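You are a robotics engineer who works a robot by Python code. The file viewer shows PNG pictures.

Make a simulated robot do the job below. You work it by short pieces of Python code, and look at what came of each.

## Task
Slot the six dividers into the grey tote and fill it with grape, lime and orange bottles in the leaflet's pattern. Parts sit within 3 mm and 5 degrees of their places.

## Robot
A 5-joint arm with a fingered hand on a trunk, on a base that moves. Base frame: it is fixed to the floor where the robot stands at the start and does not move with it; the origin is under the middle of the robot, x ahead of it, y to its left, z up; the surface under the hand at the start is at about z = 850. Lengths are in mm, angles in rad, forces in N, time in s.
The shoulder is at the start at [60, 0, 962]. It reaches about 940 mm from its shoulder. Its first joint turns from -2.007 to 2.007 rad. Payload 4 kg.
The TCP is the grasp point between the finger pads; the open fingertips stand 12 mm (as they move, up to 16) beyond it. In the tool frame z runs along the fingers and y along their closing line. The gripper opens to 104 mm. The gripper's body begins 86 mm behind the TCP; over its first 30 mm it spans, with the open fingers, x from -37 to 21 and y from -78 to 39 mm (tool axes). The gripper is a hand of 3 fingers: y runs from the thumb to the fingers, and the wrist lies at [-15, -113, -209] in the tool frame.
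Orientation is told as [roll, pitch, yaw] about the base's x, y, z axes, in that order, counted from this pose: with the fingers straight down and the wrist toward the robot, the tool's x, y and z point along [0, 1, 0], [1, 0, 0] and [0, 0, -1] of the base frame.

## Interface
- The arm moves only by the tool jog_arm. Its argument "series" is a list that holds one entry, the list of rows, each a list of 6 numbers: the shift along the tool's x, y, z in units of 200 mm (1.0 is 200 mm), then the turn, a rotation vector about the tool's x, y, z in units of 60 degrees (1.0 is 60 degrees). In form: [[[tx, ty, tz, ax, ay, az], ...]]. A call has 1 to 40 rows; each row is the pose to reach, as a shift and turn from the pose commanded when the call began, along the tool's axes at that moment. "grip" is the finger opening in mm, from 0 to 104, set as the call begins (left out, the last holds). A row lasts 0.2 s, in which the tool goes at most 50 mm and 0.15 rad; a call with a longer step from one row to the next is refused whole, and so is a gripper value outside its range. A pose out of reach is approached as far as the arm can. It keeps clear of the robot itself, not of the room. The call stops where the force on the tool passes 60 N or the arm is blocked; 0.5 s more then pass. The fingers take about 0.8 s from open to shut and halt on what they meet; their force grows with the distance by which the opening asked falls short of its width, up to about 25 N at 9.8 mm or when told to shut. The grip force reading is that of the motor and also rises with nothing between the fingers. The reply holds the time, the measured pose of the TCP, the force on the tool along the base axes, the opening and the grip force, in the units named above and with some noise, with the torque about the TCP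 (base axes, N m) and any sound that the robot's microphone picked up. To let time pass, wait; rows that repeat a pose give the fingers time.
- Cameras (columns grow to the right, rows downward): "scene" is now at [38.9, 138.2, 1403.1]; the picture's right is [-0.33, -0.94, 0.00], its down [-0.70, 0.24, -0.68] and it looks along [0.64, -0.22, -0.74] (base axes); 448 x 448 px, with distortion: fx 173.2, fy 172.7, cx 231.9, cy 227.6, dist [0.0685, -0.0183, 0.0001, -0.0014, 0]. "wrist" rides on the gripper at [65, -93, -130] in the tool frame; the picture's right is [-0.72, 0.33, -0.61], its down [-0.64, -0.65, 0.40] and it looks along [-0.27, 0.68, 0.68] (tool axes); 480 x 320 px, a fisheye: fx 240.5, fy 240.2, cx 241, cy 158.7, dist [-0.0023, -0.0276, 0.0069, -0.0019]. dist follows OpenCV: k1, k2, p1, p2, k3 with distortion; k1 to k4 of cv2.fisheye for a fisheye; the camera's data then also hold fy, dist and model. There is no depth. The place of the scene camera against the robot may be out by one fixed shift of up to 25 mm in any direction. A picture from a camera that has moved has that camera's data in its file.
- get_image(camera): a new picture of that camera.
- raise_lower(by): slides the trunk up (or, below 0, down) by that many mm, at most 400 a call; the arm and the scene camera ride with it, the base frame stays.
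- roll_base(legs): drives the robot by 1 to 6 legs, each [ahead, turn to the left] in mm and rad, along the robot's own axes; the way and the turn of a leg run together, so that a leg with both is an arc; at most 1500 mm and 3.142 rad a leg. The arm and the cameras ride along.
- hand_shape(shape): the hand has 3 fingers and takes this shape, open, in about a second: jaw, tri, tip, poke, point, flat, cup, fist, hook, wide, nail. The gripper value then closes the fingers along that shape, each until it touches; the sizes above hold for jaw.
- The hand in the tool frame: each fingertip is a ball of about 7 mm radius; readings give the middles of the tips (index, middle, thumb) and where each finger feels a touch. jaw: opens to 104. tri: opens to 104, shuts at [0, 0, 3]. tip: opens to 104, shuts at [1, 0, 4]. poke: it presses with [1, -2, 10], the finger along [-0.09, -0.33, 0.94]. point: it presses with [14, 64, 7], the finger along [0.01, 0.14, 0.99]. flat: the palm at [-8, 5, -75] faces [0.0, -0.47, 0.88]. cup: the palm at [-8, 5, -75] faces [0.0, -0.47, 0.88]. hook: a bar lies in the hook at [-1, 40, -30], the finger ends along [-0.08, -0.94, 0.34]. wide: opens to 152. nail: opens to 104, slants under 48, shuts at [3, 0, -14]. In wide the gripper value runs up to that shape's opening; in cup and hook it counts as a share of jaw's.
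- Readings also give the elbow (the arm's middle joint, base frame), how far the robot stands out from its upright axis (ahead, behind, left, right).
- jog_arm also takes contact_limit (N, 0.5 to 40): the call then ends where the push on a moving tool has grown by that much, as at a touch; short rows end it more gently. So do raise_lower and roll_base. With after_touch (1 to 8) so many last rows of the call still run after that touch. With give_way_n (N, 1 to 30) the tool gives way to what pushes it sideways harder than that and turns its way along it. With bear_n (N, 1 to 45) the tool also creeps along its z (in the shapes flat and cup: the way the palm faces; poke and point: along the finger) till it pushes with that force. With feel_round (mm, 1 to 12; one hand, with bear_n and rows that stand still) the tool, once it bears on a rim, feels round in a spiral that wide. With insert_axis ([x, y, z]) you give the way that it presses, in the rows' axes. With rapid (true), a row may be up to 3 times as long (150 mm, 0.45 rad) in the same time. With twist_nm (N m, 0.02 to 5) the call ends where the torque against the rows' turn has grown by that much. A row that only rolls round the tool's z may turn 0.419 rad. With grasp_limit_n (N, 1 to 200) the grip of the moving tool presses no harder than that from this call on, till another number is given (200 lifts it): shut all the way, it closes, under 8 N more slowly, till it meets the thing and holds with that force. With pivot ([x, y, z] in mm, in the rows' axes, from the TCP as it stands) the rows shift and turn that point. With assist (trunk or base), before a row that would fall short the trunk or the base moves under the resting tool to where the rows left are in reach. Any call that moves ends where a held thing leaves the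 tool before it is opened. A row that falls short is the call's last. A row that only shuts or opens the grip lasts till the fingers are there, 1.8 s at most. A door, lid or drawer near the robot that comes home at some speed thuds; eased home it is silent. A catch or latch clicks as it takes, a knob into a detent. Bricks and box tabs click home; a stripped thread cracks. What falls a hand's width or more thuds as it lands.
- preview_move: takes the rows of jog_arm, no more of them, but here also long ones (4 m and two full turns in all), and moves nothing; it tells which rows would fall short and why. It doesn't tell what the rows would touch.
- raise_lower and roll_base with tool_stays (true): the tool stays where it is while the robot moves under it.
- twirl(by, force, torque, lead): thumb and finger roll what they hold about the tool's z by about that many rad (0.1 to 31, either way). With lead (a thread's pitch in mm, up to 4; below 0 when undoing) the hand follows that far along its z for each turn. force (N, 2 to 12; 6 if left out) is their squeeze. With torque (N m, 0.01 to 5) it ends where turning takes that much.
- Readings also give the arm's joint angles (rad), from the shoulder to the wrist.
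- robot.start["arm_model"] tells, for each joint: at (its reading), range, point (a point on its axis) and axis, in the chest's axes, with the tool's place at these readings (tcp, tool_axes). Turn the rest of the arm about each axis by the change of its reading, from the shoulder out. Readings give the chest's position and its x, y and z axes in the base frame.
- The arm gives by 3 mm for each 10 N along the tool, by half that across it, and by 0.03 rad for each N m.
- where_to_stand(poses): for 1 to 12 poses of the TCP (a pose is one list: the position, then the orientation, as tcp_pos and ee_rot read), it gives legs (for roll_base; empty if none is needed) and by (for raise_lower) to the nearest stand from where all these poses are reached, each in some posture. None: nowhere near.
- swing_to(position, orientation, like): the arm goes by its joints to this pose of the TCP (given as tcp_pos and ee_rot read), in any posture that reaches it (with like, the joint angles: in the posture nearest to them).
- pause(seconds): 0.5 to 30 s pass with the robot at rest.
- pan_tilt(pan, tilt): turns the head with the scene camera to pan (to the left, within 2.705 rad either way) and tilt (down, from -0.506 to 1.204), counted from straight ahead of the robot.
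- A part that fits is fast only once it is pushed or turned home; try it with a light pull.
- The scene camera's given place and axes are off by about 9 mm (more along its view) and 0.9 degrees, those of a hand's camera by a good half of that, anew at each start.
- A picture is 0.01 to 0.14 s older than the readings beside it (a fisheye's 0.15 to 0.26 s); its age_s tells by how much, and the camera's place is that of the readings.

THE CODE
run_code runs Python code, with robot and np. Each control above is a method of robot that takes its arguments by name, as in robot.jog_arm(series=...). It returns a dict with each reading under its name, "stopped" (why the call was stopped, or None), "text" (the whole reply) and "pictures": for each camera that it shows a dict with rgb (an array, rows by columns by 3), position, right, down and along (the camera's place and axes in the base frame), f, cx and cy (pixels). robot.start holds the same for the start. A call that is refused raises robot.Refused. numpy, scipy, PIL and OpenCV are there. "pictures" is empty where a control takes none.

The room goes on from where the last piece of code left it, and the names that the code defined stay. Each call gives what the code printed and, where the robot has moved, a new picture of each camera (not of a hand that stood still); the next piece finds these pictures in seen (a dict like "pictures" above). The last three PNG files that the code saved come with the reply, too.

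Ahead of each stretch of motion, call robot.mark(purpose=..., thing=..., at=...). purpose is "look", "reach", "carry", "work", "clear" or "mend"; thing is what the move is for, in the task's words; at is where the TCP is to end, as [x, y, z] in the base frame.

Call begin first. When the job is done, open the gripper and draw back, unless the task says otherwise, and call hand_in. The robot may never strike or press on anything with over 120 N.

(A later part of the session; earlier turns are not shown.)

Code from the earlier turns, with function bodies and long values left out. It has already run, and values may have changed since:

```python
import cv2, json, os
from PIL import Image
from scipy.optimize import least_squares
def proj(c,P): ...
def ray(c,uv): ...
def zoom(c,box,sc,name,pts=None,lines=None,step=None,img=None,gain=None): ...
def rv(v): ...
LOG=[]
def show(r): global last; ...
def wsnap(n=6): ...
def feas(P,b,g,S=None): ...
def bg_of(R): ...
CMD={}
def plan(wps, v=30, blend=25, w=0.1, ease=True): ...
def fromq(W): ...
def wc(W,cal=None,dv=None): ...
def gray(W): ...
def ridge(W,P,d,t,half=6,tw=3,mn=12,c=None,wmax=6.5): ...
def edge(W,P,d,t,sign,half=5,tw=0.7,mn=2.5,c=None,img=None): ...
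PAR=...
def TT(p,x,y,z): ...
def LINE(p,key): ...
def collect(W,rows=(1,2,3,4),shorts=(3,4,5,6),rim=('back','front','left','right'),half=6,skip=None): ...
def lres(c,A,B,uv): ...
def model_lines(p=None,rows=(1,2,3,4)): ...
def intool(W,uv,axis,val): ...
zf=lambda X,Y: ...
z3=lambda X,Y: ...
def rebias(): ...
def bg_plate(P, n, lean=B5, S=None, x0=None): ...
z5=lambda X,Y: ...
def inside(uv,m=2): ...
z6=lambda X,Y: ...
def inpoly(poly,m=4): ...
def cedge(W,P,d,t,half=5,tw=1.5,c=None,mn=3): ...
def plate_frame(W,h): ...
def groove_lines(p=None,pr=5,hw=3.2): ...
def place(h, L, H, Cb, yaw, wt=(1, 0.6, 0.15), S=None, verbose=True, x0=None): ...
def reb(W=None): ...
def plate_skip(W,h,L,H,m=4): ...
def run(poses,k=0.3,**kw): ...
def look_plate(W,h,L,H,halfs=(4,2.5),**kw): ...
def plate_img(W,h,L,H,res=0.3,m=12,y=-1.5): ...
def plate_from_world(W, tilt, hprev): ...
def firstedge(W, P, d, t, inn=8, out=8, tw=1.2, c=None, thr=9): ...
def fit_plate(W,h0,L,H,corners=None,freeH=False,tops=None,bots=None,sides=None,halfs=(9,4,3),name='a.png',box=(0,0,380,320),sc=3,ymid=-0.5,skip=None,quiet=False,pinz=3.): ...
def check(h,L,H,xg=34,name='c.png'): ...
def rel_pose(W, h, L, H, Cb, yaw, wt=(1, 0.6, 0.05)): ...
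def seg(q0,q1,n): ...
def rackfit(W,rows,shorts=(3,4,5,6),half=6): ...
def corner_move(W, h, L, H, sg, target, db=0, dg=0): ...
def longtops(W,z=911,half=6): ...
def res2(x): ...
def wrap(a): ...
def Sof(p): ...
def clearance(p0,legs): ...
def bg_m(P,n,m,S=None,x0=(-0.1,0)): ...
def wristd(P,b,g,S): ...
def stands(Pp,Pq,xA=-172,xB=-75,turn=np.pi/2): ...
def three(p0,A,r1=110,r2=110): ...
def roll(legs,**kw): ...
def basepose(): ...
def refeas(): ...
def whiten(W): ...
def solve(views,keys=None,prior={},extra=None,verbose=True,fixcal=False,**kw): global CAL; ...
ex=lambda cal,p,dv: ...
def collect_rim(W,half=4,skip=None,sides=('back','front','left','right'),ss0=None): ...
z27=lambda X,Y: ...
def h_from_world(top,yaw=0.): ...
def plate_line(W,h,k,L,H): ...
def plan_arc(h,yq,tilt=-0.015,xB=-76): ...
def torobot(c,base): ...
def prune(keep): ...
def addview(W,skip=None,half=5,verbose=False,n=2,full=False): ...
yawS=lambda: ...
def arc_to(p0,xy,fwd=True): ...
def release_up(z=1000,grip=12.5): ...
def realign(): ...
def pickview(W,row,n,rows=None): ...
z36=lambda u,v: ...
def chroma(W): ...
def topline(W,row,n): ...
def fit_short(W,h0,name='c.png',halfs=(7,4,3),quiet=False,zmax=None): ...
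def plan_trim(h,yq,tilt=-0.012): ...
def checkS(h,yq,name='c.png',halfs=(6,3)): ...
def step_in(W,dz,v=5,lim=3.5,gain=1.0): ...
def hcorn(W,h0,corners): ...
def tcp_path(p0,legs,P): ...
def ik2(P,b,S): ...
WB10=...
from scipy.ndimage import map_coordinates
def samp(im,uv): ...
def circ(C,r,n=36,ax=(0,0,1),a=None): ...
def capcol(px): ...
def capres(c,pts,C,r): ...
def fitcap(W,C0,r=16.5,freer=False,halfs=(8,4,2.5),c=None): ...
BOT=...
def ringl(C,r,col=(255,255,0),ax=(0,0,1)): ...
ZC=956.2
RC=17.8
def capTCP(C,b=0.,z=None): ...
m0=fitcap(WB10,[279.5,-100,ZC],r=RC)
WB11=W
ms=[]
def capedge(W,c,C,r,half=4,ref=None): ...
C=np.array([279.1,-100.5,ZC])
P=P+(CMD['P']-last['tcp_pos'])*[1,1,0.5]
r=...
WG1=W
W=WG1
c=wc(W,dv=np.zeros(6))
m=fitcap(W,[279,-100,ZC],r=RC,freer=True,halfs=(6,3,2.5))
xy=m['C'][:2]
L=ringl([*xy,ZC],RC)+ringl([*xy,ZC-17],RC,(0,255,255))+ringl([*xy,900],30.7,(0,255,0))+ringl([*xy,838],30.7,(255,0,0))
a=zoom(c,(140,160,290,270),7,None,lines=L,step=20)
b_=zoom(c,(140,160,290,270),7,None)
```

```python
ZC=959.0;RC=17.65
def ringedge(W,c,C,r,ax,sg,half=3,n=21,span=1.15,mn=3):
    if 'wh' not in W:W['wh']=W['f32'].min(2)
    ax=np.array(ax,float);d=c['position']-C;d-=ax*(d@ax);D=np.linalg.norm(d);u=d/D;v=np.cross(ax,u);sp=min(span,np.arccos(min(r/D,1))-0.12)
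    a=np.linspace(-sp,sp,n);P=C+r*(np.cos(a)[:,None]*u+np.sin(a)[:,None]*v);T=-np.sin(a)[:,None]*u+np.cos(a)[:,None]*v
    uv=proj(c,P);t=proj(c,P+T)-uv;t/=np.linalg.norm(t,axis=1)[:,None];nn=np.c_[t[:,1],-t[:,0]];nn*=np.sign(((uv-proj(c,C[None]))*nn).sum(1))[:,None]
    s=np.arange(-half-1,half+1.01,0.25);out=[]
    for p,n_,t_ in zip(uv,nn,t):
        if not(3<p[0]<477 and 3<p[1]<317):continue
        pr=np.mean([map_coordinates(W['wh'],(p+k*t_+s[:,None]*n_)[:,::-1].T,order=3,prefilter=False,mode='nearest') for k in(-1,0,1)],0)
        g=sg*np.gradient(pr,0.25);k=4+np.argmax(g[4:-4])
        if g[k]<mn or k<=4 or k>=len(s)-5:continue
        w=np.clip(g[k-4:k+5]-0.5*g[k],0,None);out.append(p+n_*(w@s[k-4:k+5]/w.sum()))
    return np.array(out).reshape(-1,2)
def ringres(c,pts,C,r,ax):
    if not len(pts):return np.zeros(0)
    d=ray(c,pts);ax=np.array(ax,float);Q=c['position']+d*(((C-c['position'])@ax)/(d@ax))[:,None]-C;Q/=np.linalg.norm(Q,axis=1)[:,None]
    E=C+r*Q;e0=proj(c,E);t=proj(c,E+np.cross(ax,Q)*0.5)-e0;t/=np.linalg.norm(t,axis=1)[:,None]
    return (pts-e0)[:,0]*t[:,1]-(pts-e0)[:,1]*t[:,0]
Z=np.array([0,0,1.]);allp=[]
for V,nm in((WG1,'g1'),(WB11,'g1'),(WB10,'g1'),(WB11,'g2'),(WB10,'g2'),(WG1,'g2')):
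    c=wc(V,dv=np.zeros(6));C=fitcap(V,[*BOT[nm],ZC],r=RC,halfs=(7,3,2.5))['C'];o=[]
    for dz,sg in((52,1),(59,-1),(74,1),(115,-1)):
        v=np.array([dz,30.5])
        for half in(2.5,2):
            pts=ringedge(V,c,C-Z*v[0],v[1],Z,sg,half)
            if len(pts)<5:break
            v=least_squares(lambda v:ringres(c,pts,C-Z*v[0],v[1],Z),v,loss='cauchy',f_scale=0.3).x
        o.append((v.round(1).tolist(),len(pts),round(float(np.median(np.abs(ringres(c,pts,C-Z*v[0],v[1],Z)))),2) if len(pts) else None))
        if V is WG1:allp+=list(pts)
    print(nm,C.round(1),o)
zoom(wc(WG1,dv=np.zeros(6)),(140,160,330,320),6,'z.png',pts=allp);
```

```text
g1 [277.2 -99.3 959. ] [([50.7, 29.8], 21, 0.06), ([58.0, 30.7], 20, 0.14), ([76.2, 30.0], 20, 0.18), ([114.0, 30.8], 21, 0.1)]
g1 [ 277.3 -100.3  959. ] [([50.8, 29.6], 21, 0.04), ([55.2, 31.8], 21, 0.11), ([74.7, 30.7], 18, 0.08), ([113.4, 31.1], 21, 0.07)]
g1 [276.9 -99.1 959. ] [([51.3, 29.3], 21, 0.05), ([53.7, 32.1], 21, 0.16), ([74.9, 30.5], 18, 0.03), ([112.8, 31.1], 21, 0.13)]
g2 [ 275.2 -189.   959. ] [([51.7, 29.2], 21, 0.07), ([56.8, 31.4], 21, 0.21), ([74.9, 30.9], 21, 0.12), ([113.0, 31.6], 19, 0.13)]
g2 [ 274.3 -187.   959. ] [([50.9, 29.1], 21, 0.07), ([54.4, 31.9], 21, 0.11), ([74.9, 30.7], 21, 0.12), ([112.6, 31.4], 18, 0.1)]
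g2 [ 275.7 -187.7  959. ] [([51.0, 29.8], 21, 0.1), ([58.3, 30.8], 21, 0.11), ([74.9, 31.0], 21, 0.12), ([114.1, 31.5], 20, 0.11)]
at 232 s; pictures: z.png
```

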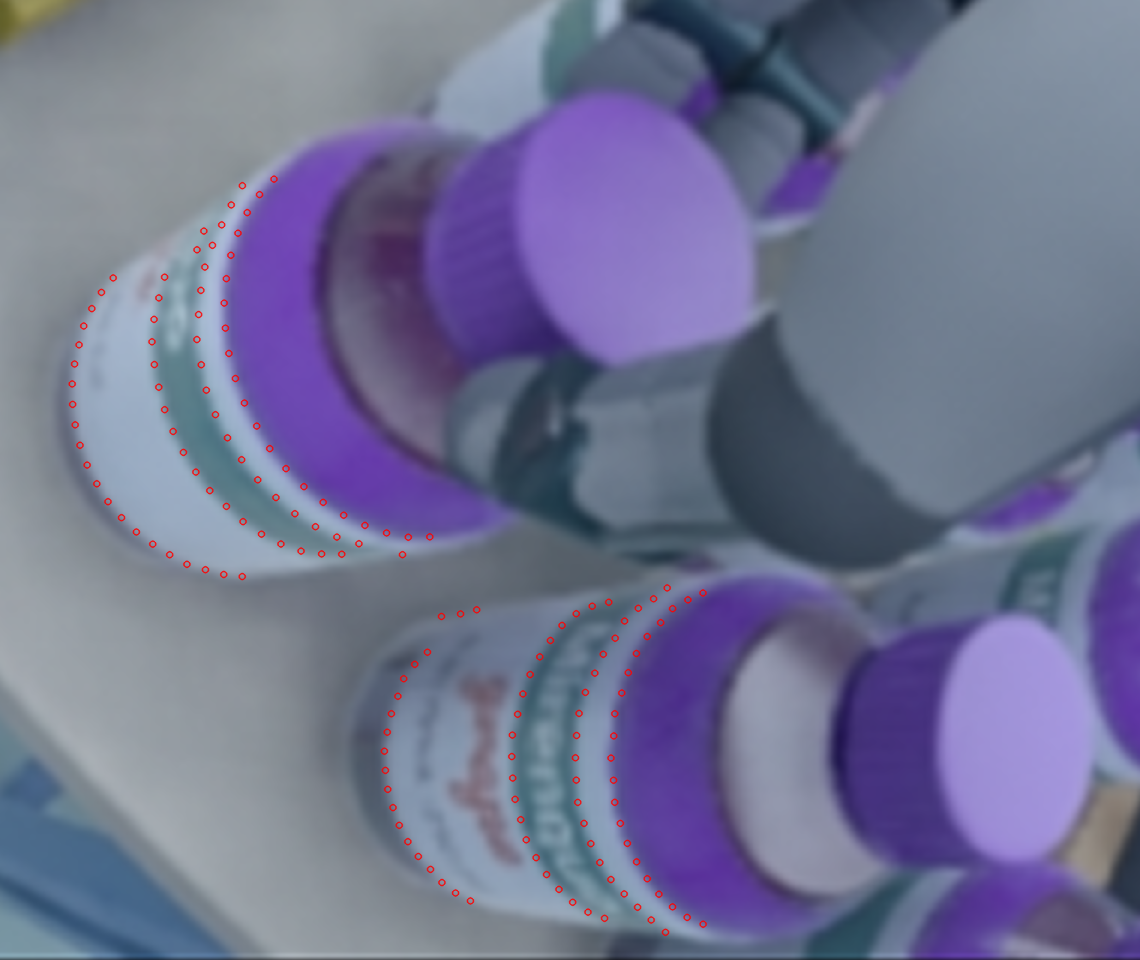

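```python
RINGS=((50.9,29.7,1),(75.3,30.5,1),(113.8,30.9,-1));HB=135.
def fitbottle(W,hb,name=None,halfs=(4,2.5,2),quiet=False):
    # hb: cap-top centre in the tool (3), foot centre in the tool (x,y)
    dv=W.get('dv',np.zeros(6));Rt=rv(dv[3:])@W['R'];Pt=W['tcp']+dv[:3];c=wc(W);h0=np.array(hb,float);v=h0.copy()
    def geo(v):
        d=np.r_[v[3:5]-v[:2],0];d[2]=np.sqrt(HB**2-d@d);return Pt+Rt@v[:3],-Rt@d/HB
    for half in halfs:
        C,ax=geo(v);cp,_=capedge(W,c,C,RC,half+1);rp=[ringedge(W,c,C-ax*dz,r,ax,sg,min(half,3.2)) for dz,r,sg in RINGS]
        def f(v,det=False):
            C,ax=geo(v);e=[ringres(c,cp,C,RC,ax)]+[ringres(c,p,C-ax*dz,r,ax) for p,(dz,r,sg) in zip(rp,RINGS)]
            if det:return e
            e=np.concatenate(e)/0.3;return np.r_[np.sign(e)*np.sqrt(cs*np.log1p(e*e/cs)),(v[:3]-h0[:3])/[3,3,0.4],(v[3:]-h0[3:])/20]
        for cs in((60,3) if half>3 else(3,)):v=least_squares(f,v).x
    e=f(v,True);C,ax=geo(v);W['foot']=C-ax*HB;W['cap']=C;W['ax']=ax;W['bgood']=[int((np.abs(x)<0.6).sum()) for x in e];W['bp']=np.vstack([cp]+rp)
    if not quiet:print('bottle in tool',v.round(1),'good',W['bgood'],'cap',C.round(1),'foot',W['foot'].round(1))
    return v
hb=fitbottle(WG1,[-1.5,-2.8,-9,-1.5,-2.8])
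def cell(i,j,z=0):return TT(PAR,i*67.6,j*67.6,z)
def hoverTCP(i,j,hb,zf,b=0.):
    P=cell(i,j,zf+126)
    for k in range(2):
        R,az=feas(P,b,0);d=np.r_[hb[3:5]-hb[:2],0];d[2]=np.sqrt(HB**2-d@d);P=cell(i,j,zf)-R@(hb[:3]+d)
    return P
Ph=hoverTCP(-1,2,hb,919);x,y,z=CMD['P'];print(Ph)
robot.mark(purpose="carry", thing="grape bottle", at=[float(Ph[0]),float(Ph[1]),953.0])
r=run(plan([[x,y,z+14,0,0,7],[x,y,1060,0,0,26],[Ph[0],Ph[1],1060,0,0,34],[*Ph,0,0,12]],blend=40),k=0)
print(last['fingertips'])
W=wsnap();hb=fitbottle(W,hb)
```

```text
bottle in tool [-1.7 -2.5 -9.1 -1.6 -1.9] good [29, 21, 18, 21] cap [277.1 -99.3 959.1] foot [277.5 -98.8 824.1]
[ 272.301  300.436 1044.918]
t 237.0 stop None tcp [273.4, 300.4, 1044.7] rot [0.001, 0.0, 0.916] F [-0.9, -0.7, -2.6] T [0.01, 0.0, -0.01] open 26.0 gf 15.8
   q [0.251, 0.562, 0.0, 1.41, 0.0, 0.525, 0.003] base [-141.2, -293.2, 1.174] chest [-141.4, -293.2, 1091.9]
   > touch: [[4.1, 14.8, 4.2], [-9.8, 13.0, 4.1], [0.3, -19.7, 3.0]]
   > joints allow a turn about the tool's z of: [0.0, 0.0]
   err [ 1.1 -0.  -0.2] [ 0.001  0.001 -0.005]
[[5.9, 17.8, 4.2], [-11.5, 16.8, 4.3], [0.1, -25.6, 2.8]]
bottle in tool [-1.7 -2.7 -9.2 -1.8 -2.5] good [25, 21, 19, 20] cap [ 273.1  297.2 1053.9] foot [273.2 297.4 918.9]
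at 237 s; pictures: scene, wrist
```

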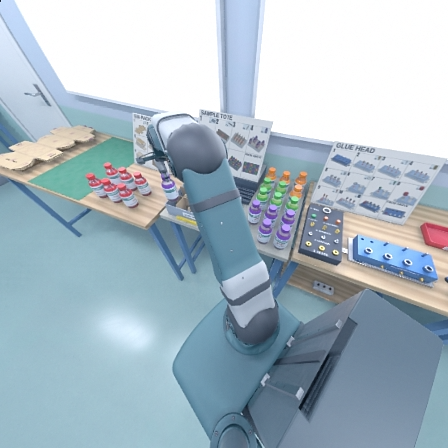

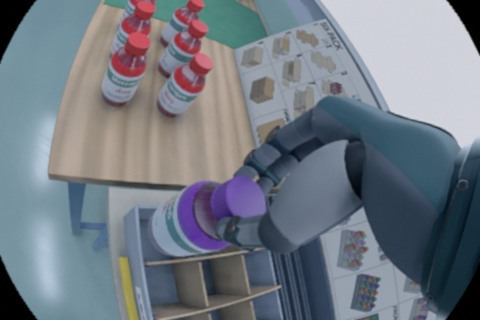

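```python
HP=np.array([(208,232),(222,212),(238,178),(240,153),(273,126),(320,92),(400,115),(480,125),(480,320),(425,320),(362,218),(292,258),(238,258)],np.float32)
PLACED=[]
def hidden(c,P,bots):
    o=c['position'];t=np.linspace(0,0.995,120)[:,None];Q=o+(P-o)*t
    for B in bots:
        dz=Q[:,2]-B[2];rr=np.hypot(Q[:,0]-B[0],Q[:,1]-B[1])
        if (((dz>-2)&(dz<108)&(rr<34))|((dz>=108)&(dz<138)&(rr<22))).any():return True
    return False
GL={('L',o):(TT(PAR,o,-160,911.2),TT(PAR,o,160,911.2)) for o in(-33.8,33.8)}
GL.update({('S',o):(TT(PAR,-95,o,911.2),TT(PAR,95,o,911.2)) for o in(-101.4,-33.8,33.8,101.4)})
GL.update({(k,0):LINE(PAR,(k,)) for k in('back','front','left','right')})
def gridobs(W,bots,half):
    c=wc(W);gray(W);ob=[]
    for key,(A,B) in GL.items():
        M=(A+B)/2;t=(B-A)/np.linalg.norm(B-A);d=np.array([t[1],-t[0],0]);n=5 if key[0] in('L','back','front') else 3
        if key[1]==0:d*=np.sign(d@(M-TT(PAR,0,0,0)))
        for s in[k*67.6+o for k in range(-(n//2),n//2+1) for o in(-20,-10,0,10,20)]:
            P=M+t*s;u=proj(c,P[None])[0]
            if not(5<u[0]<475 and 5<u[1]<315) or np.hypot(*(u-[241,159]))>245 or cv2.pointPolygonTest(HP,(float(u[0]),float(u[1])),True)>-3 or hidden(c,P,bots):continue
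            if key[1]==0:
                # skip rim points hidden behind dividers
                Q=c['position']+(P-c['position'])*(c['position'][2]-911)/(c['position'][2]-P[2]);q0,q1=Q-TT(PAR,0,0,0),P-TT(PAR,0,0,0)
                if any((min(q0[0],q1[0])-4<o<max(q0[0],q1[0])+4) for o in(-33.8,33.8)) or any((min(q0[1],q1[1])-4<o<max(q0[1],q1[1])+4) for o in(-101.4,-33.8,33.8,101.4)):continue
                m=edge(W,P,d,t,+1,half=half,tw=2,c=c,mn=4)
            else:m=ridge(W,P,d,t,half=half,tw=3,c=c,wmax=6,mn=7)
            if m is not None:ob.append((key,m[0],P))
    return ob
def gridfit(W,bots,Ct,halfs=(5,2.5)):
    W['dv']=np.zeros(6)
    for half in halfs:
        ob=gridobs(W,bots,half)
        if len(ob)<6:print('few grid points',len(ob));return ob
        uv=np.array([o[1] for o in ob]);A=np.array([GL[o[0]][0] for o in ob]);B=np.array([GL[o[0]][1] for o in ob]);wt=1/(0.5+np.array([np.linalg.norm(o[2][:2]-Ct[:2]) for o in ob])/200)
        def f(v,det=False):
            c=wc(W,dv=v);n=np.cross(A-c['position'],B-c['position']);n/=np.linalg.norm(n,axis=1)[:,None];e=240*(ray(c,uv)*n).sum(1)
            if det:return e
            e=e*wt/1.0;return np.r_[np.sign(e)*np.sqrt(cs*np.log1p(e*e/cs)),v[:2]/2.5,v[2]/1.5,v[3:]/0.004]
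        for cs in((20,1) if half>3 else(1,)):W['dv']=least_squares(f,W['dv'],x_scale=[1,1,1,.003,.003,.003]).x
    e=f(W['dv'],True);ks=sorted(set(o[0] for o in ob))
    print('grid dv',W['dv'][:3].round(1),W['dv'][3:].round(4),' '.join('%s%g:%d(%.1f)'%(k[0],k[1],sum(o[0]==k for o in ob),np.median([x for x,o in zip(e,ob) if o[0]==k])) for k in ks))
    return ob
def checkB(hb,i,j,name='c.png',W=None):
    W=W or wsnap();W['dv']=np.zeros(6);hb=fitbottle(W,hb,quiet=True);Ct=cell(i,j)
    ob=gridfit(W,PLACED+[W['foot']],Ct);hb=fitbottle(W,hb,halfs=(2,));W['off']=W['foot']-Ct;print('foot - cell',W['off'].round(1),'axis',W['ax'].round(3))
    if name:zoom(wc(W),(60,90,360,320),4,name,pts=[o[1] for o in ob]+list(W['bp']),lines=[(*v,(255,255,0)) for v in GL.values()]+ringl(W['foot'],30.5,(0,255,0),W['ax']))
    return W,hb
W,hb=checkB(hb,-1,2,W=W)
```

```text
grid dv [-1.2  1.2  0.4] [-0.    -0.001 -0.002] L-33.8:5(0.2) L33.8:6(0.1) S33.8:11(-0.2) S101.4:2(0.9) back0:7(-0.4) front0:10(-0.1) left0:1(0.0)
bottle in tool [-1.6 -2.7 -9.2 -1.8 -2.5] good [25, 21, 20, 20] cap [ 271.8  298.4 1054.4] foot [272.1 298.5 919.4]
foot - cell [ -0.3   0.6 919.4] axis [-0.002 -0.001  1.   ]
at 237 s; pictures: c.png
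```

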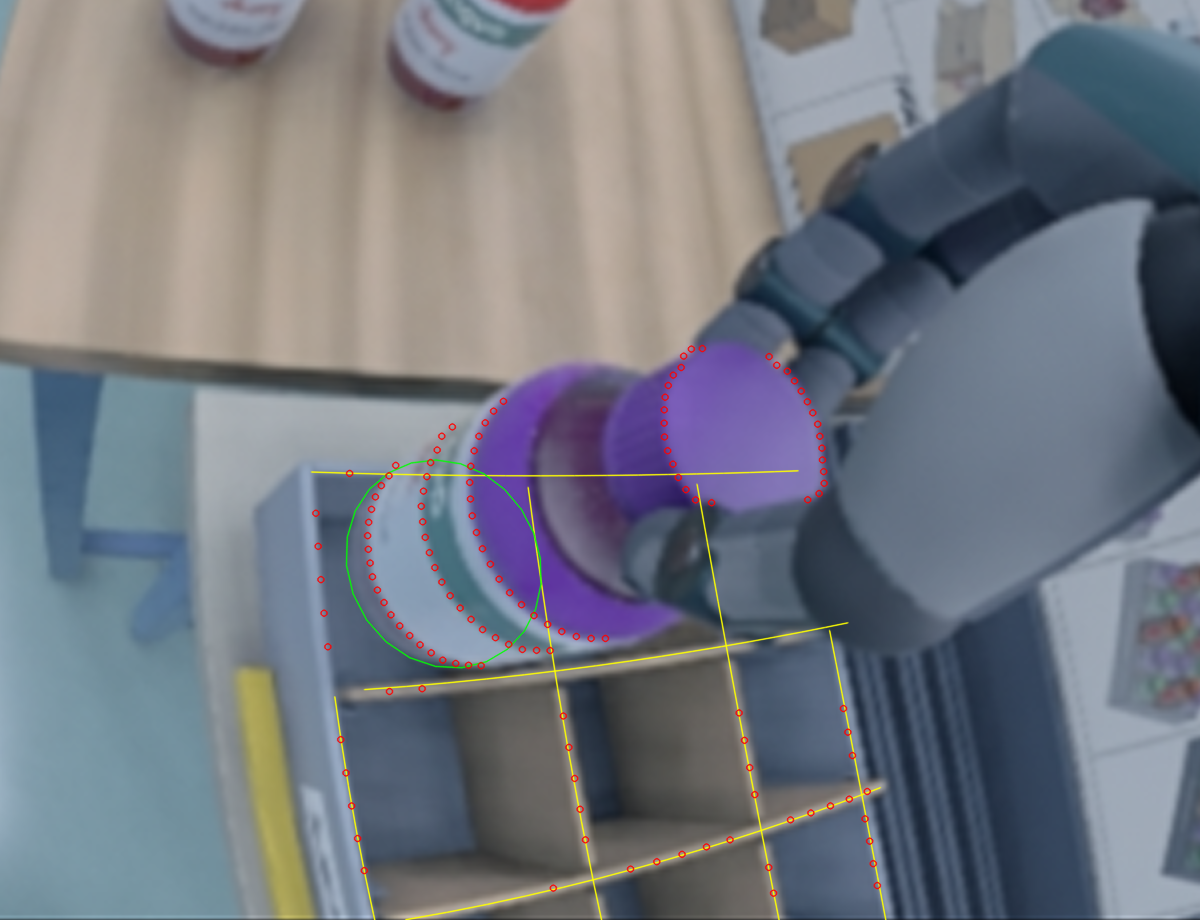

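```python
def lowerB(W,b=0.,lim=4.5):
    x,y,z=CMD['P'];x-=W['off'][0];y-=W['off'][1];zf=z-(W['off'][2]-826.5)
    b,g,_=bg_of(CMD['R'])
    return run(plan([[x,y,z-4,b,g,5],[x,y,zf+5,b,g,5],[x,y,zf-5,b,g,2.5]],blend=2,ease=False),contact_limit=lim,k=0)
r=lowerB(W);print(last['fingertips'])
W,hb=checkB(hb,-1,2)
```

```text
t 241.9 stop stopped in row 22: the force on the tool changed by as much as was asked; the commanded pose now lies on the row's line, as far along as the tool got tcp [274.4, 301.1, 954.3] rot [0.001, 0.0, 0.916] F [0.8, 0.6, -1.5] T [0.0, 0.01, -0.03] open 26.0 gf 16.0
   q [0.251, 0.672, 0.0, 1.501, 0.0, 0.325, 0.003] base [-141.2, -293.2, 1.174] chest [-141.3, -293.1, 1091.9]
   > touch: [[4.9, 15.3, 4.1], [-8.9, 12.9, 3.3], [0.0, -20.0, 2.5]]
   > joints allow a turn about the tool's z of: [0.0, 0.0]
   > stopped in row 22: the force on the tool changed by as much as was asked; the commanded pose now lies on the row's line, as far along as the tool got
   err [1.8 1.3 0. ] [ 0.001  0.001 -0.004]
[[5.9, 17.8, 4.2], [-11.5, 16.8, 4.3], [0.1, -25.6, 2.8]]
grid dv [-2.3  0.9 -0.7] [ 0.    -0.001 -0.003] L-33.8:5(0.4) L33.8:5(0.3) S33.8:8(-0.3) S101.4:2(0.9) back0:8(-0.4) front0:9(-0.1) left0:2(-0.1)
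bottle in tool [-1.7 -2.9 -9.4 -3.4 -1.8] good [25, 21, 12, 2] cap [271.7 298.6 962.9] foot [273.7 298.5 828. ]
foot - cell [  1.2   0.6 828. ] axis [-0.015  0.001  1.   ]
at 242 s; pictures: scene, wrist, c.png
```

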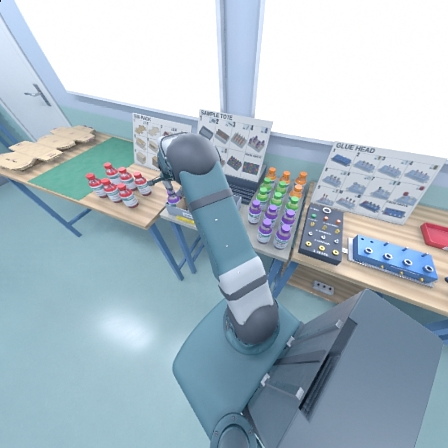

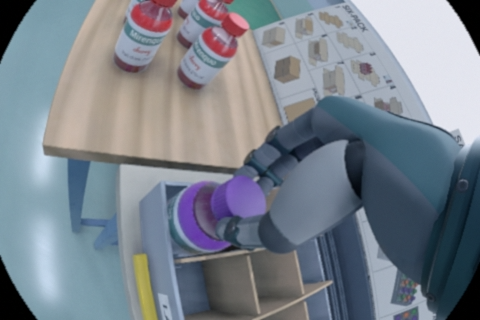

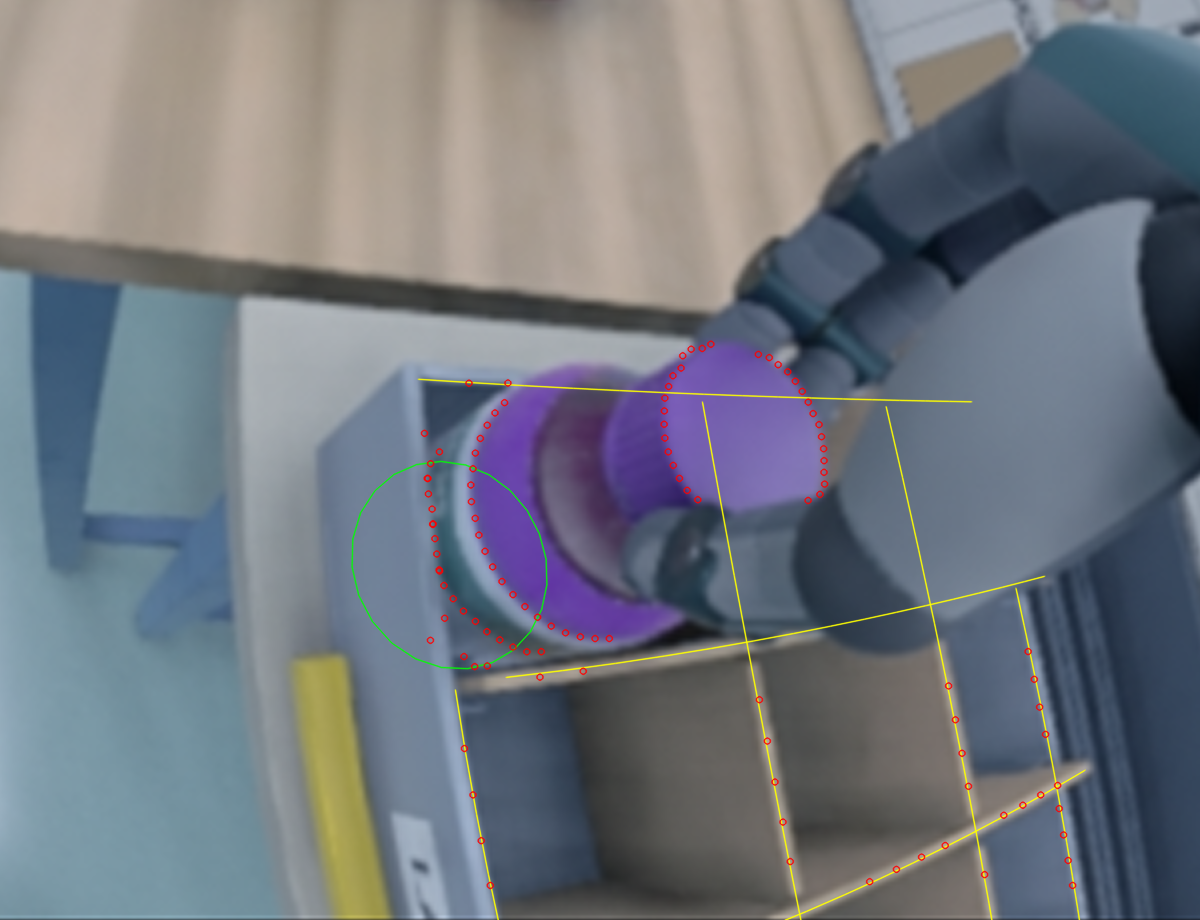

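```python
NAME={'g':'grape bottle','l':'lime bottle','o':'orange bottle'}
TABLE={k:np.array([*v,824.]) for k,v in BOT.items()};TABLE.pop('g1')
for k,v in dict(g2=(275.2,-188),g6=(370,-269),l3=(465,-269)).items():TABLE[k][:2]=v
def capTCP(C,b=0.,z=None):
    P=np.array([C[0],C[1],ZC-8.]);
    for i in range(2):
        R,az=feas(P,b,0);P=np.array([C[0],C[1],ZC-11.5])-R@np.array([-2.0,-1.0,3.5])
    if z is not None:P[2]=z
    return P
def done(nm,i,j):PLACED.append(cell(i,j,828.));LOG.append((nm,i,j))
LOG=[]
def to_next(prev_nm,nm,b=0.,via=()):
    x,y,z=CMD['P'];b0,g0,_=bg_of(CMD['R']);P=capTCP(TABLE[nm],b)
    robot.mark(purpose="clear", thing=NAME[prev_nm[0]], at=[float(x),float(y),1005.0])
    r=run(seg([x,y,z,b0,g0],[x,y,z,b0,g0],1),grip=50,k=0)
    robot.mark(purpose="reach", thing=NAME[nm[0]], at=[float(a) for a in P])
    r=run(plan([[x,y,z+22,b0,g0,14],[x,y,1018,b0,g0,26]]+[[*q,1018,b,0,42] for q in via]+[[P[0],P[1],1018,b,0,42],[P[0],P[1],988,b,0,18]],blend=30,w=0.12),k=0.5)
    return r
def seecap(nm,name='z.png'):
    W=wsnap();c=wc(W,dv=np.zeros(6));best=None
    for dx,dy in((0,0),(7,0),(-7,0),(0,7),(0,-7)):
        try:m=fitcap(W,[TABLE[nm][0]+dx,TABLE[nm][1]+dy,ZC],r=RC,halfs=(7,3,2.5))
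        except Exception as e:m=None
        if m and(best is None or m['good']>best['good']):best=m
        if best and best['good']>=36:break
    m=best;m2=fitcap(W,m['C'],r=RC,freer=True,halfs=(2.5,))
    print('cap',nm,m['C'].round(1),'good',m['good'],'col',m['col'],'free r',round(m2['r'],2),'moved',(m['C'][:2]-TABLE[nm][:2]).round(1))
    if name:zoom(c,(100,120,400,320),3,name,pts=m['pts'])
    m['ok']=m['good']>=24 and m['col']=='xglo'.index(nm[0]) and np.linalg.norm(m['C'][:2]-TABLE[nm][:2])<14 and abs(m2['r']-RC)<0.8
    if m['ok']:TABLE[nm][:2]=m['C'][:2]
    return W,m
done('g1',-1,2)
r=to_next('g1','g4');W,m=seecap('g4')
```

```text
t 243.0 stop None tcp [274.3, 301.2, 954.2] rot [0.001, 0.0, 0.916] F [0.0, 1.2, 0.3] T [0.0, 0.0, 0.0] open 49.7 gf 0.1
   q [0.251, 0.672, 0.0, 1.499, 0.0, 0.325, 0.003] base [-141.2, -293.2, 1.174] chest [-141.5, -293.2, 1091.9]
   > mean force: [0.43, 0.21, -0.3]
   > joints allow a turn about the tool's z of: [0.0, 0.0]
   err [ 1.7  1.4 -0.1] [ 0.001  0.001 -0.004]
t 246.7 stop None tcp [373.6, -106.0, 987.1] rot [0.005, -0.002, 0.229] F [0.1, -0.2, 0.0] T [0.0, 0.03, -0.06] open 49.6 gf 0.1
   q [0.937, 0.232, 0.0, 2.1, 0.0, 0.164, 0.005] base [-141.2, -293.2, 1.174] chest [-141.5, -293.2, 1091.9]
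   > joints allow a turn about the tool's z of: [0.0, 0.0]
   err [ 0.1 -0.2 -0.9] [ 0.005 -0.001 -0.004]
cap g4 [ 369.3 -108.1  959. ] good 33 col 1 free r 17.55 moved [-3.7 -0.1]
at 247 s; pictures: scene, wrist, z.png
```

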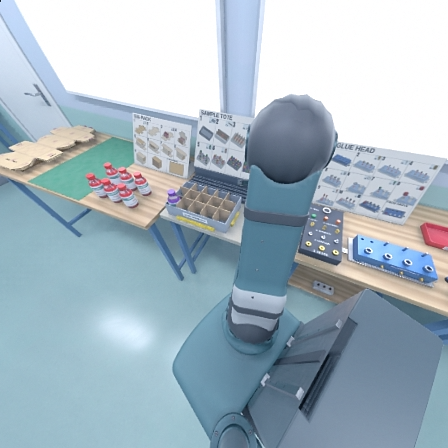

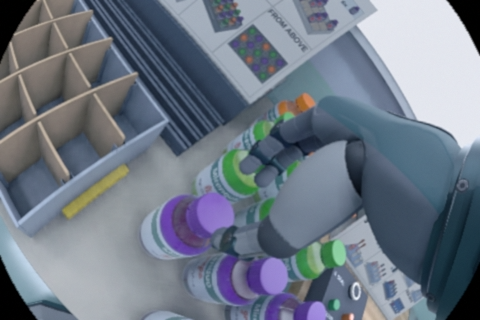

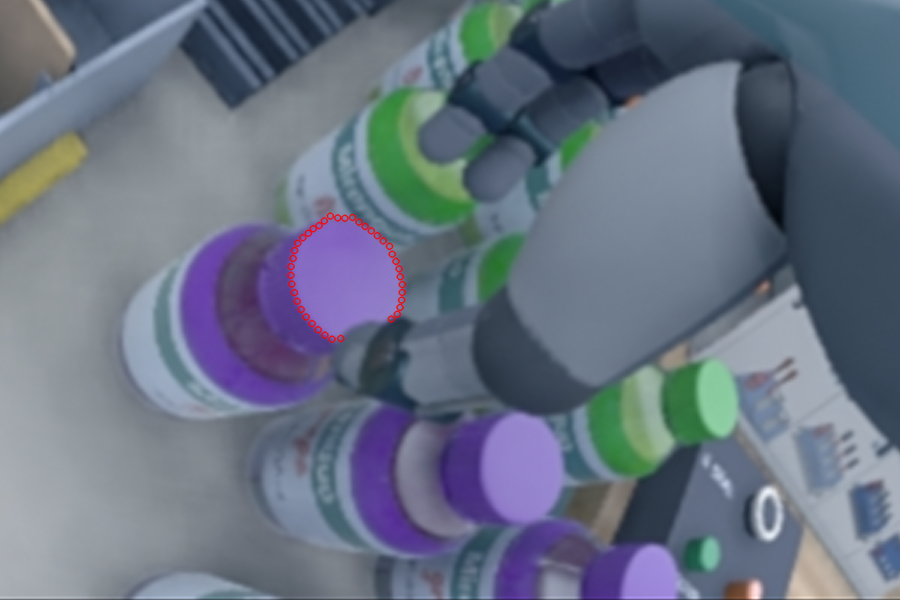

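```python
for k in('g3','g5','l1','l2','l4','l5','o1','o2','o3','o4'):TABLE[k][0]-=3.5
def refresh(W,skip=()):
    o=[]
    for k in TABLE:
        if k in skip:continue
        try:m=fitcap(W,[*TABLE[k][:2],ZC],r=RC,halfs=(5,3,2.5))
        except Exception:m=None
        if m and m['good']>=38 and m['col']=='xglo'.index(k[0]) and np.linalg.norm(m['C'][:2]-TABLE[k][:2])<12:TABLE[k][:2]=m['C'][:2];o.append((k,m['C'][:2].round(1).tolist()))
    print('also',o)
PZ=np.r_[np.linspace(0,96,25),101,106,111,np.linspace(115,135,6)];PRr=np.r_[np.full(25,30.7),28,24,17,np.full(6,17.8)]
def gapto(F,B):
    d=np.hypot(F[0]-B[0],F[1]-B[1]);dr=d-PRr[:,None]-PRr[None,:];dz=(F[2]+PZ)[:,None]-(B[2]+PZ)[None,:]
    dz=np.maximum(np.abs(dz)-2,0);return np.where(dz==0,dr,np.hypot(np.maximum(dr,0),dz)).min()
def pathgap(ps,foot_t,bots,Ce):
    P=np.array([CMD['P']]+[p for p,_ in ps]);Rs=[CMD['R']]+[R for _,R in ps];F=np.array([p+R@foot_t for p,R in zip(P,Rs)])
    F=np.vstack([np.linspace(F[i],F[i+1],6)[:-1] for i in range(len(F)-1)]);gb=1e3;gt=1e3;gl=1e3
    for f in F:
        for B in bots:
            if np.hypot(f[0]-B[0],f[1]-B[1])<110:gb=min(gb,gapto(f,B))
        if np.hypot(*(f-Ce)[:2])>4:gt=min(gt,np.hypot(max(np.hypot(max(abs(f[0]-PAR['tx'])-104,0),max(abs(f[1]-PAR['ty'])-172,0))-30.7,0),max(f[2]-912,0)))
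        gl=min(gl,np.hypot(max(607+0.56*(f[2]-910)-f[0],0),max(-45-f[1],0))-30.7)
    return round(gb,1),round(gt,1),round(gl,1)
def grasp(nm,b=0.):
    P=capTCP(TABLE[nm],b);P=P+(CMD['P']-last['tcp_pos'])*[1,1,0.5]
    robot.mark(purpose="reach", thing=NAME[nm[0]], at=[float(a) for a in P])
    r=run(plan([[P[0],P[1],972,b,0,12],[*P,b,0,10]],blend=5),k=0)
    if np.linalg.norm(r['force'])>2.8 or r['stopped']:print('CONTACT');return False
    r=run(seg([*P,b,0],[*P,b,0],1),grip=0,k=0,grasp_limit_n=16)
    t=r.get('touch');ok=24<r['opening']<36 and all(isinstance(q,(list,tuple)) and len(q)==3 for q in t)
    if not ok:print('GRIP?',t)
    return ok
def carry(nm,i,j,b=0.,via=(),go=True):
    W=wsnap(3);R=W['R'];C=np.r_[TABLE[nm][:2],ZC];ct=R.T@(C-W['tcp']);ft=R.T@(C-[0,0,HB]-W['tcp'])
    hb=fitbottle(W,np.r_[ct,ft[:2]]);foot_t=R.T@(W['foot']-W['tcp']);dzf=W['tcp'][2]-W['foot'][2]
    Ph=hoverTCP(i,j,hb,920,b);x,y,z=CMD['P'];bots=[v for k,v in TABLE.items() if k!=nm]+PLACED;pick=None
    for zf,bl in((936,45),(936,30),(984,70),(984,55),(984,40),(984,25)):
        zt=zf+dzf;ps=plan([[x,y,z+10,b,0,7],[x,y,zt,b,0,28]]+[[*q,zt,b,0,36] for q in via]+[[Ph[0],Ph[1],zt,b,0,36],[*Ph,b,0,16]],blend=bl,w=0.11)
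        gp=pathgap(ps,foot_t,bots,cell(i,j))
        near=min([gapto(cell(i,j,920),B) for B in PLACED]+[99])
        if gp[0]>=min(10,near-1.0) and gp[1]>=8 and gp[2]>=12:pick=(zf,bl,gp);break
    print('path',pick,gp,len(ps))
    if pick is None or not go:return None,hb
    robot.mark(purpose="carry", thing=NAME[nm[0]], at=[float(Ph[0]),float(Ph[1]),955.0])
    r=run(ps,k=0);TABLE.pop(nm)
    return checkB(hb,i,j)
refresh(W,skip=('g4',))
if grasp('g4'):W,hb=carry('g4',1,1)
```

```text
also [('g5', [369.1, -188.3]), ('l3', [464.0, -268.7])]
t 248.0 stop None tcp [371.0, -105.4, 949.9] rot [0.005, -0.002, 0.229] F [-0.2, 0.3, 0.5] T [0.04, -0.01, 0.02] open 49.6 gf 0.0
   q [0.935, 0.297, 0.0, 2.14, 0.0, 0.058, 0.005] base [-141.2, -293.2, 1.174] chest [-141.4, -293.3, 1091.9]
   > joints allow a turn about the tool's z of: [0.0, 0.0]
   err [ 1.2  0.4 -1.3] [ 0.005 -0.001 -0.005]
t 249.7 stop None tcp [370.8, -105.3, 949.7] rot [0.005, -0.002, 0.229] F [0.7, 0.7, -0.3] T [0.02, -0.03, 0.04] open 28.4 gf 10.7
   q [0.935, 0.297, 0.0, 2.14, 0.0, 0.058, 0.007] base [-141.2, -293.2, 1.174] chest [-141.4, -293.2, 1091.9]
   > touch: [[5.0, 15.0, 4.3], [-8.9, 14.5, 3.3], [-1.0, -20.0, 2.8]]
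   > joints allow a turn about the tool's z of: [0.0, 0.0]
   err [ 1.   0.5 -1.5] [ 0.005 -0.001 -0.006]
bottle in tool [-1.4 -1.6 -9.1 -1.9 -1.9] good [22, 21, 19, 21] cap [ 369.5 -107.1  958.8] foot [ 369.5 -106.9  823.8]
path (936, 45, (np.float64(18.8), np.float64(17.6), np.float64(170.7))) (np.float64(18.8), np.float64(17.6), np.float64(170.7)) 16
t 253.3 stop None tcp [406.2, 232.6, 1045.6] rot [-0.001, 0.003, 0.71] F [-0.8, 0.7, -3.8] T [0.0, -0.02, -0.03] open 27.0 gf 16.1
   q [0.461, 0.688, 0.0, 1.199, 0.0, 0.613, -0.002] base [-141.2, -293.2, 1.174] chest [-141.2, -293.0, 1091.9]
   > touch: [[6.5, 15.9, 4.1], [-9.4, 13.6, 3.3], [-0.2, -18.2, 3.4]]
   > joints allow a turn about the tool's z of: [0.0, 0.0]
   err [-1.4  0.1 -0.3] [-0.003  0.002  0.001]
grid dv [ 0.5 -0.   1.7] [ 0.    -0.    -0.001] L-33.8:11(0.2) L33.8:14(0.0) S-33.8:4(0.4) S33.8:12(-0.5) S101.4:12(0.5) back0:11(-0.1) front0:8(-0.2) left0:10(-0.1)
bottle in tool [-1.5 -1.  -8.1 -2.1 -2.4] good [31, 21, 19, 19] cap [ 406.9  230.8 1055.5] foot [406.1 229.1 920.5]
foot - cell [ -1.3  -0.7 920.5] axis [0.006 0.013 1.   ]
at 253 s; pictures: scene, wrist, c.png
```

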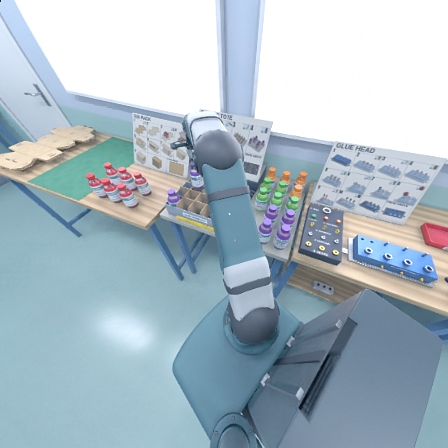

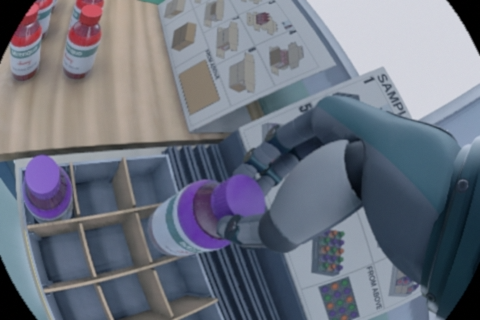

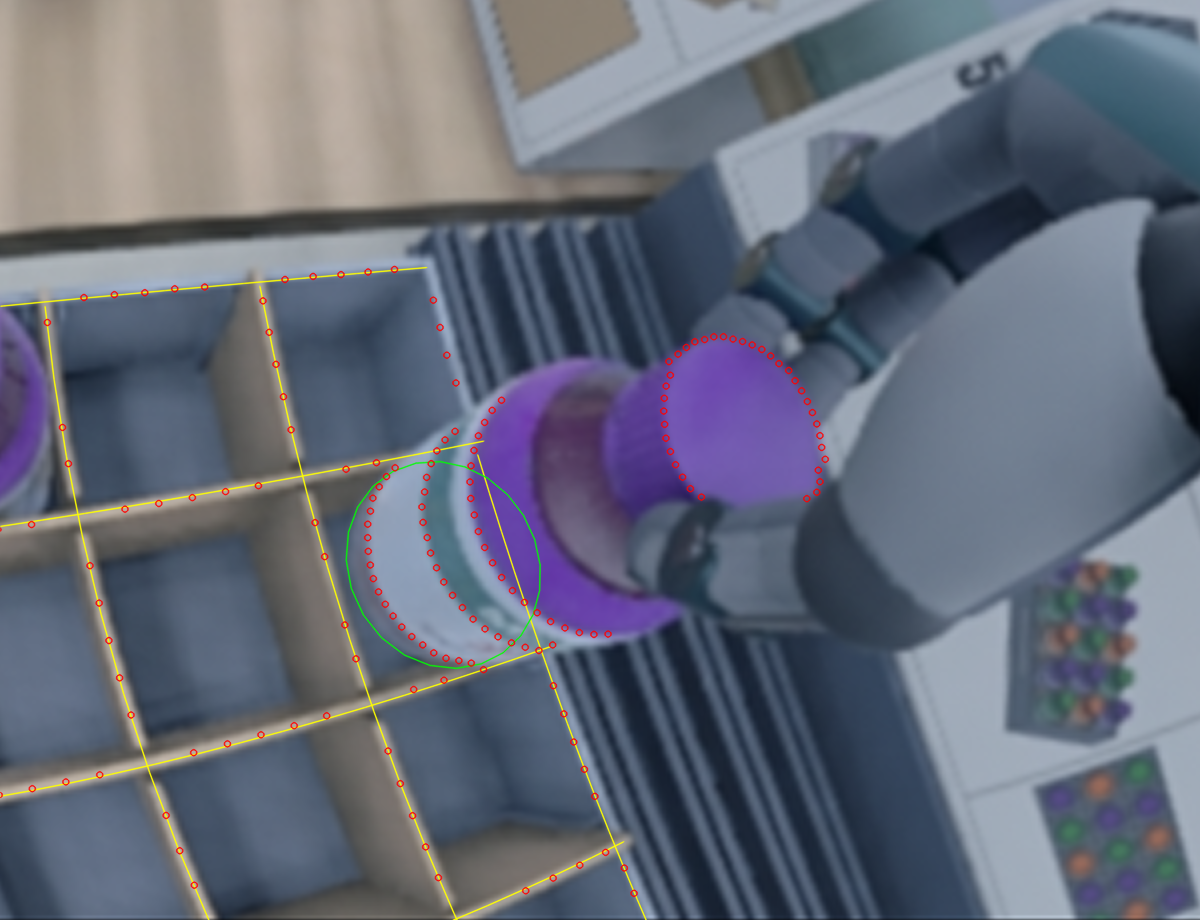

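```python
def lowerB(W,lim=4.5):
    x,y,z=CMD['P'];x-=W['off'][0];y-=W['off'][1];zf=z-(W['off'][2]-828.);ax=W['ax'];lx,ly=np.clip(-ax[:2]*HB*0.5,-1.5,1.5)
    b,g,_=bg_of(CMD['R'])
    r=run(plan([[x,y,z-4,b,g,5],[x,y,z-22,b,g,5],[x+lx,y+ly,zf+5,b,g,5],[x+lx,y+ly,zf-6,b,g,2.5]],blend=2,ease=False),contact_limit=lim,k=0)
    foot=W['off'][2]-(W['tcp'][2]-r['tcp_pos'][2]);print('foot z',round(foot,1))
    return bool(r['stopped']) and foot<832.5
if lowerB(W):
    done('g4',1,1);r=to_next('g4','g2');W,m=seecap('g2');refresh(W,skip=('g2',))
```

```text
t 258.1 stop stopped in row 21: the force on the tool changed by as much as was asked; the commanded pose now lies on the row's line, as far along as the tool got tcp [408.5, 232.1, 955.6] rot [-0.003, 0.004, 0.709] F [-0.5, 0.5, -1.4] T [-0.01, -0.01, 0.04] open 27.0 gf 16.4
   q [0.464, 0.784, 0.0, 1.297, 0.0, 0.419, -0.003] base [-141.2, -293.2, 1.174] chest [-141.3, -293.2, 1091.9]
   > touch: [[5.8, 15.3, 4.4], [-8.3, 13.9, 2.4], [-1.5, -17.9, 3.3]]
   > joints allow a turn about the tool's z of: [0.0, 0.0]
   > stopped in row 21: the force on the tool changed by as much as was asked; the commanded pose now lies on the row's line, as far along as the tool got
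   err [-0.  -0.3  0. ] [-0.005  0.001  0.001]
foot z 830.5
t 259.4 stop None tcp [408.6, 232.1, 955.5] rot [-0.003, 0.004, 0.709] F [0.6, 0.0, -0.2] T [-0.02, 0.02, 0.02] open 50.0 gf 0.1
   q [0.463, 0.785, 0.0, 1.295, 0.0, 0.419, -0.003] base [-141.2, -293.2, 1.174] chest [-141.4, -293.2, 1091.9]
   > joints allow a turn about the tool's z of: [0.0, 0.0]
   err [ 0.1 -0.3 -0.1] [-0.005  0.001  0.001]
t 263.2 stop None tcp [277.3, -186.4, 988.4] rot [-0.002, -0.002, 0.094] F [0.3, -0.6, 0.0] T [-0.02, 0.02, -0.03] open 50.3 gf 0.1
   q [1.079, -0.058, 0.0, 2.457, 0.0, 0.093, -0.002] base [-141.2, -293.2, 1.174] chest [-141.3, -293.2, 1091.9]
   > joints allow a turn about the tool's z of: [0.0, 0.0]
   err [ 1.3 -0.5  0.4] [-0.002 -0.002  0.001]
cap g2 [ 274.7 -187.   959. ] good 36 col 1 free r 17.58 moved [-0.5  1. ]
also [('l1', [469.2, -112.0]), ('l2', [462.7, -187.2]), ('l4', [555.3, -108.0]), ('l5', [556.1, -186.9]), ('o3', [649.7, -187.1])]
at 263 s; pictures: scene, wrist, z.png
```

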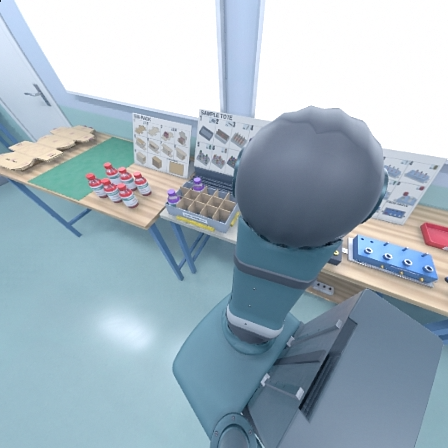

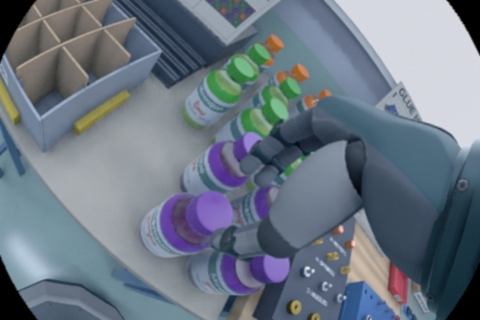

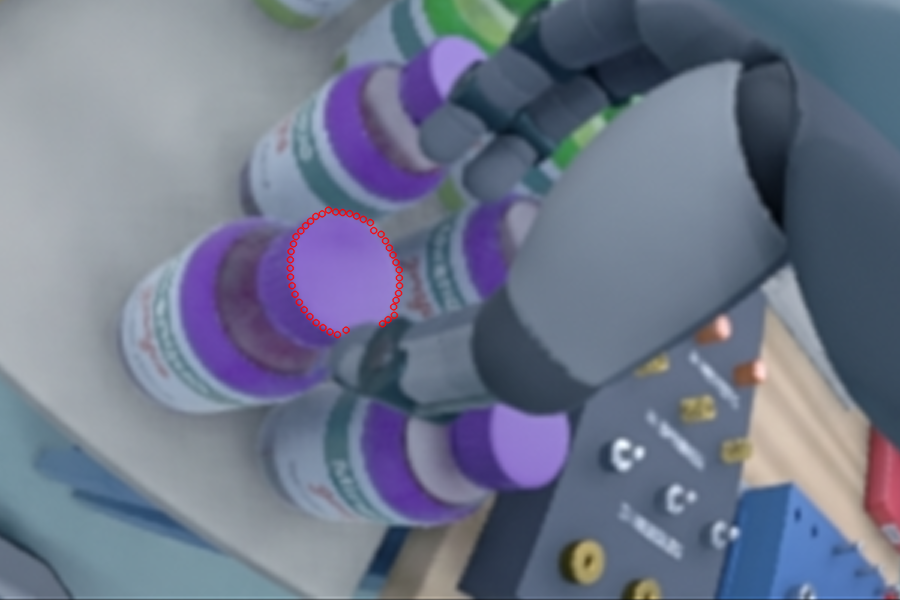

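```python
def cycle(nm,i,j,nxt,b=0.,via=(),bn=0.,vian=()):
    global W,hb,m
    if not m['ok']:print('cap not sure');return
    if not grasp(nm,b):return
    W,hb=carry(nm,i,j,b,via)
    if W is None:return
    if np.hypot(*W['off'][:2])>5.5 or min(W['bgood'][1:])<10 or np.hypot(*W['ax'][:2])>0.05 or np.abs(W['dv'][:3]).max()>5:print('CHECK HOVER');return
    if not lowerB(W):print('CHECK LOWER');return
    done(nm,i,j)
    if nxt:
        to_next(nm,nxt,bn,vian);W,m=seecap(nxt,name=None);refresh(W,skip=(nxt,))
cycle('g2',0,1,'g5')
```

```text
t 264.6 stop None tcp [274.9, -186.0, 950.4] rot [0.0, -0.001, 0.095] F [-0.6, -0.4, 0.3] T [0.0, 0.02, 0.01] open 50.3 gf 0.0
   q [1.073, 0.04, 0.0, 2.498, 0.0, -0.044, 0.002] base [-141.2, -293.2, 1.174] chest [-141.5, -293.3, 1091.9]
   > joints allow a turn about the tool's z of: [0.0, 0.0]
   err [-0.  -1.3 -0.5] [ 0.    -0.001 -0.002]
t 265.9 stop None tcp [275.2, -186.0, 950.4] rot [0.0, -0.002, 0.095] F [0.2, -0.1, 0.4] T [0.02, -0.03, -0.03] open 27.2 gf 11.6
   q [1.073, 0.04, 0.0, 2.498, 0.0, -0.044, 0.002] base [-141.2, -293.2, 1.174] chest [-141.4, -293.3, 1091.9]
   > touch: [[4.9, 16.9, 4.2], [-8.4, 14.1, 4.3], [-0.3, -18.8, 2.7]]
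   > joints allow a turn about the tool's z of: [0.0, 0.0]
   err [ 0.3 -1.3 -0.5] [ 0.    -0.002 -0.002]
bottle in tool [-1.8 -1.9 -8.9 -2.  -1.2] good [23, 21, 19, 21] cap [ 273.4 -188.   959.3] foot [ 274.4 -188.1  824.3]
path (936, 45, (np.float64(6.2), np.float64(17.5), np.float64(242.7))) (np.float64(6.2), np.float64(17.5), np.float64(242.7)) 19
t 270.0 stop None tcp [339.6, 233.1, 1045.2] rot [-0.001, 0.002, 0.777] F [0.6, 0.8, -3.4] T [-0.02, 0.03, -0.02] open 26.5 gf 16.3
   q [0.394, 0.532, 0.0, 1.457, 0.0, 0.506, 0.0] base [-141.2, -293.2, 1.174] chest [-141.2, -293.0, 1091.9]
   > touch: [[4.2, 16.0, 4.6], [-8.5, 13.9, 4.3], [0.4, -18.9, 3.1]]
   > joints allow a turn about the tool's z of: [0.0, 0.0]
   err [ 0.3  0.7 -0.9] [-0.002  0.001  0.001]
grid dv [-1.7 -0.8  4. ] [-0.001 -0.001  0.   ] L-33.8:11(0.1) L33.8:10(-0.1) S-33.8:8(0.0) S33.8:7(-0.7) S101.4:7(0.6) back0:8(-0.4) front0:11(0.2) left0:10(0.0)
bottle in tool [-1.8 -1.7 -9.  -3.6 -1.4] good [30, 21, 20, 21] cap [ 337.9  229.8 1058.1] foot [339.4 228.4 923.2]
foot - cell [ -0.4  -1.7 923.2] axis [-0.011  0.01   1.   ]
t 274.8 stop stopped in row 21: the force on the tool changed by as much as was asked; the commanded pose now lies on the row's line, as far along as the tool got tcp [340.1, 234.5, 954.8] rot [-0.001, 0.002, 0.777] F [-0.2, 0.8, -0.3] T [0.01, -0.01, 0.01] open 25.2 gf 16.3
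   q [0.394, 0.648, 0.0, 1.541, 0.0, 0.305, 0.0] base [-141.2, -293.2, 1.174] chest [-141.4, -293.1, 1091.8]
   > touch: [[4.4, 15.9, 4.0], [-8.6, 15.2, 2.8], [0.8, -17.3, 3.2]]
   > joints allow a turn about the tool's z of: [0.0, 0.0]
   > stopped in row 21: the force on the tool changed by as much as was asked; the commanded pose now lies on the row's line, as far along as the tool got
   err [-0.3  1.2 -0. ] [-0.002  0.001  0.001]
foot z 832.8
CHECK LOWER
at 275 s; pictures: scene, wrist, c.png
```

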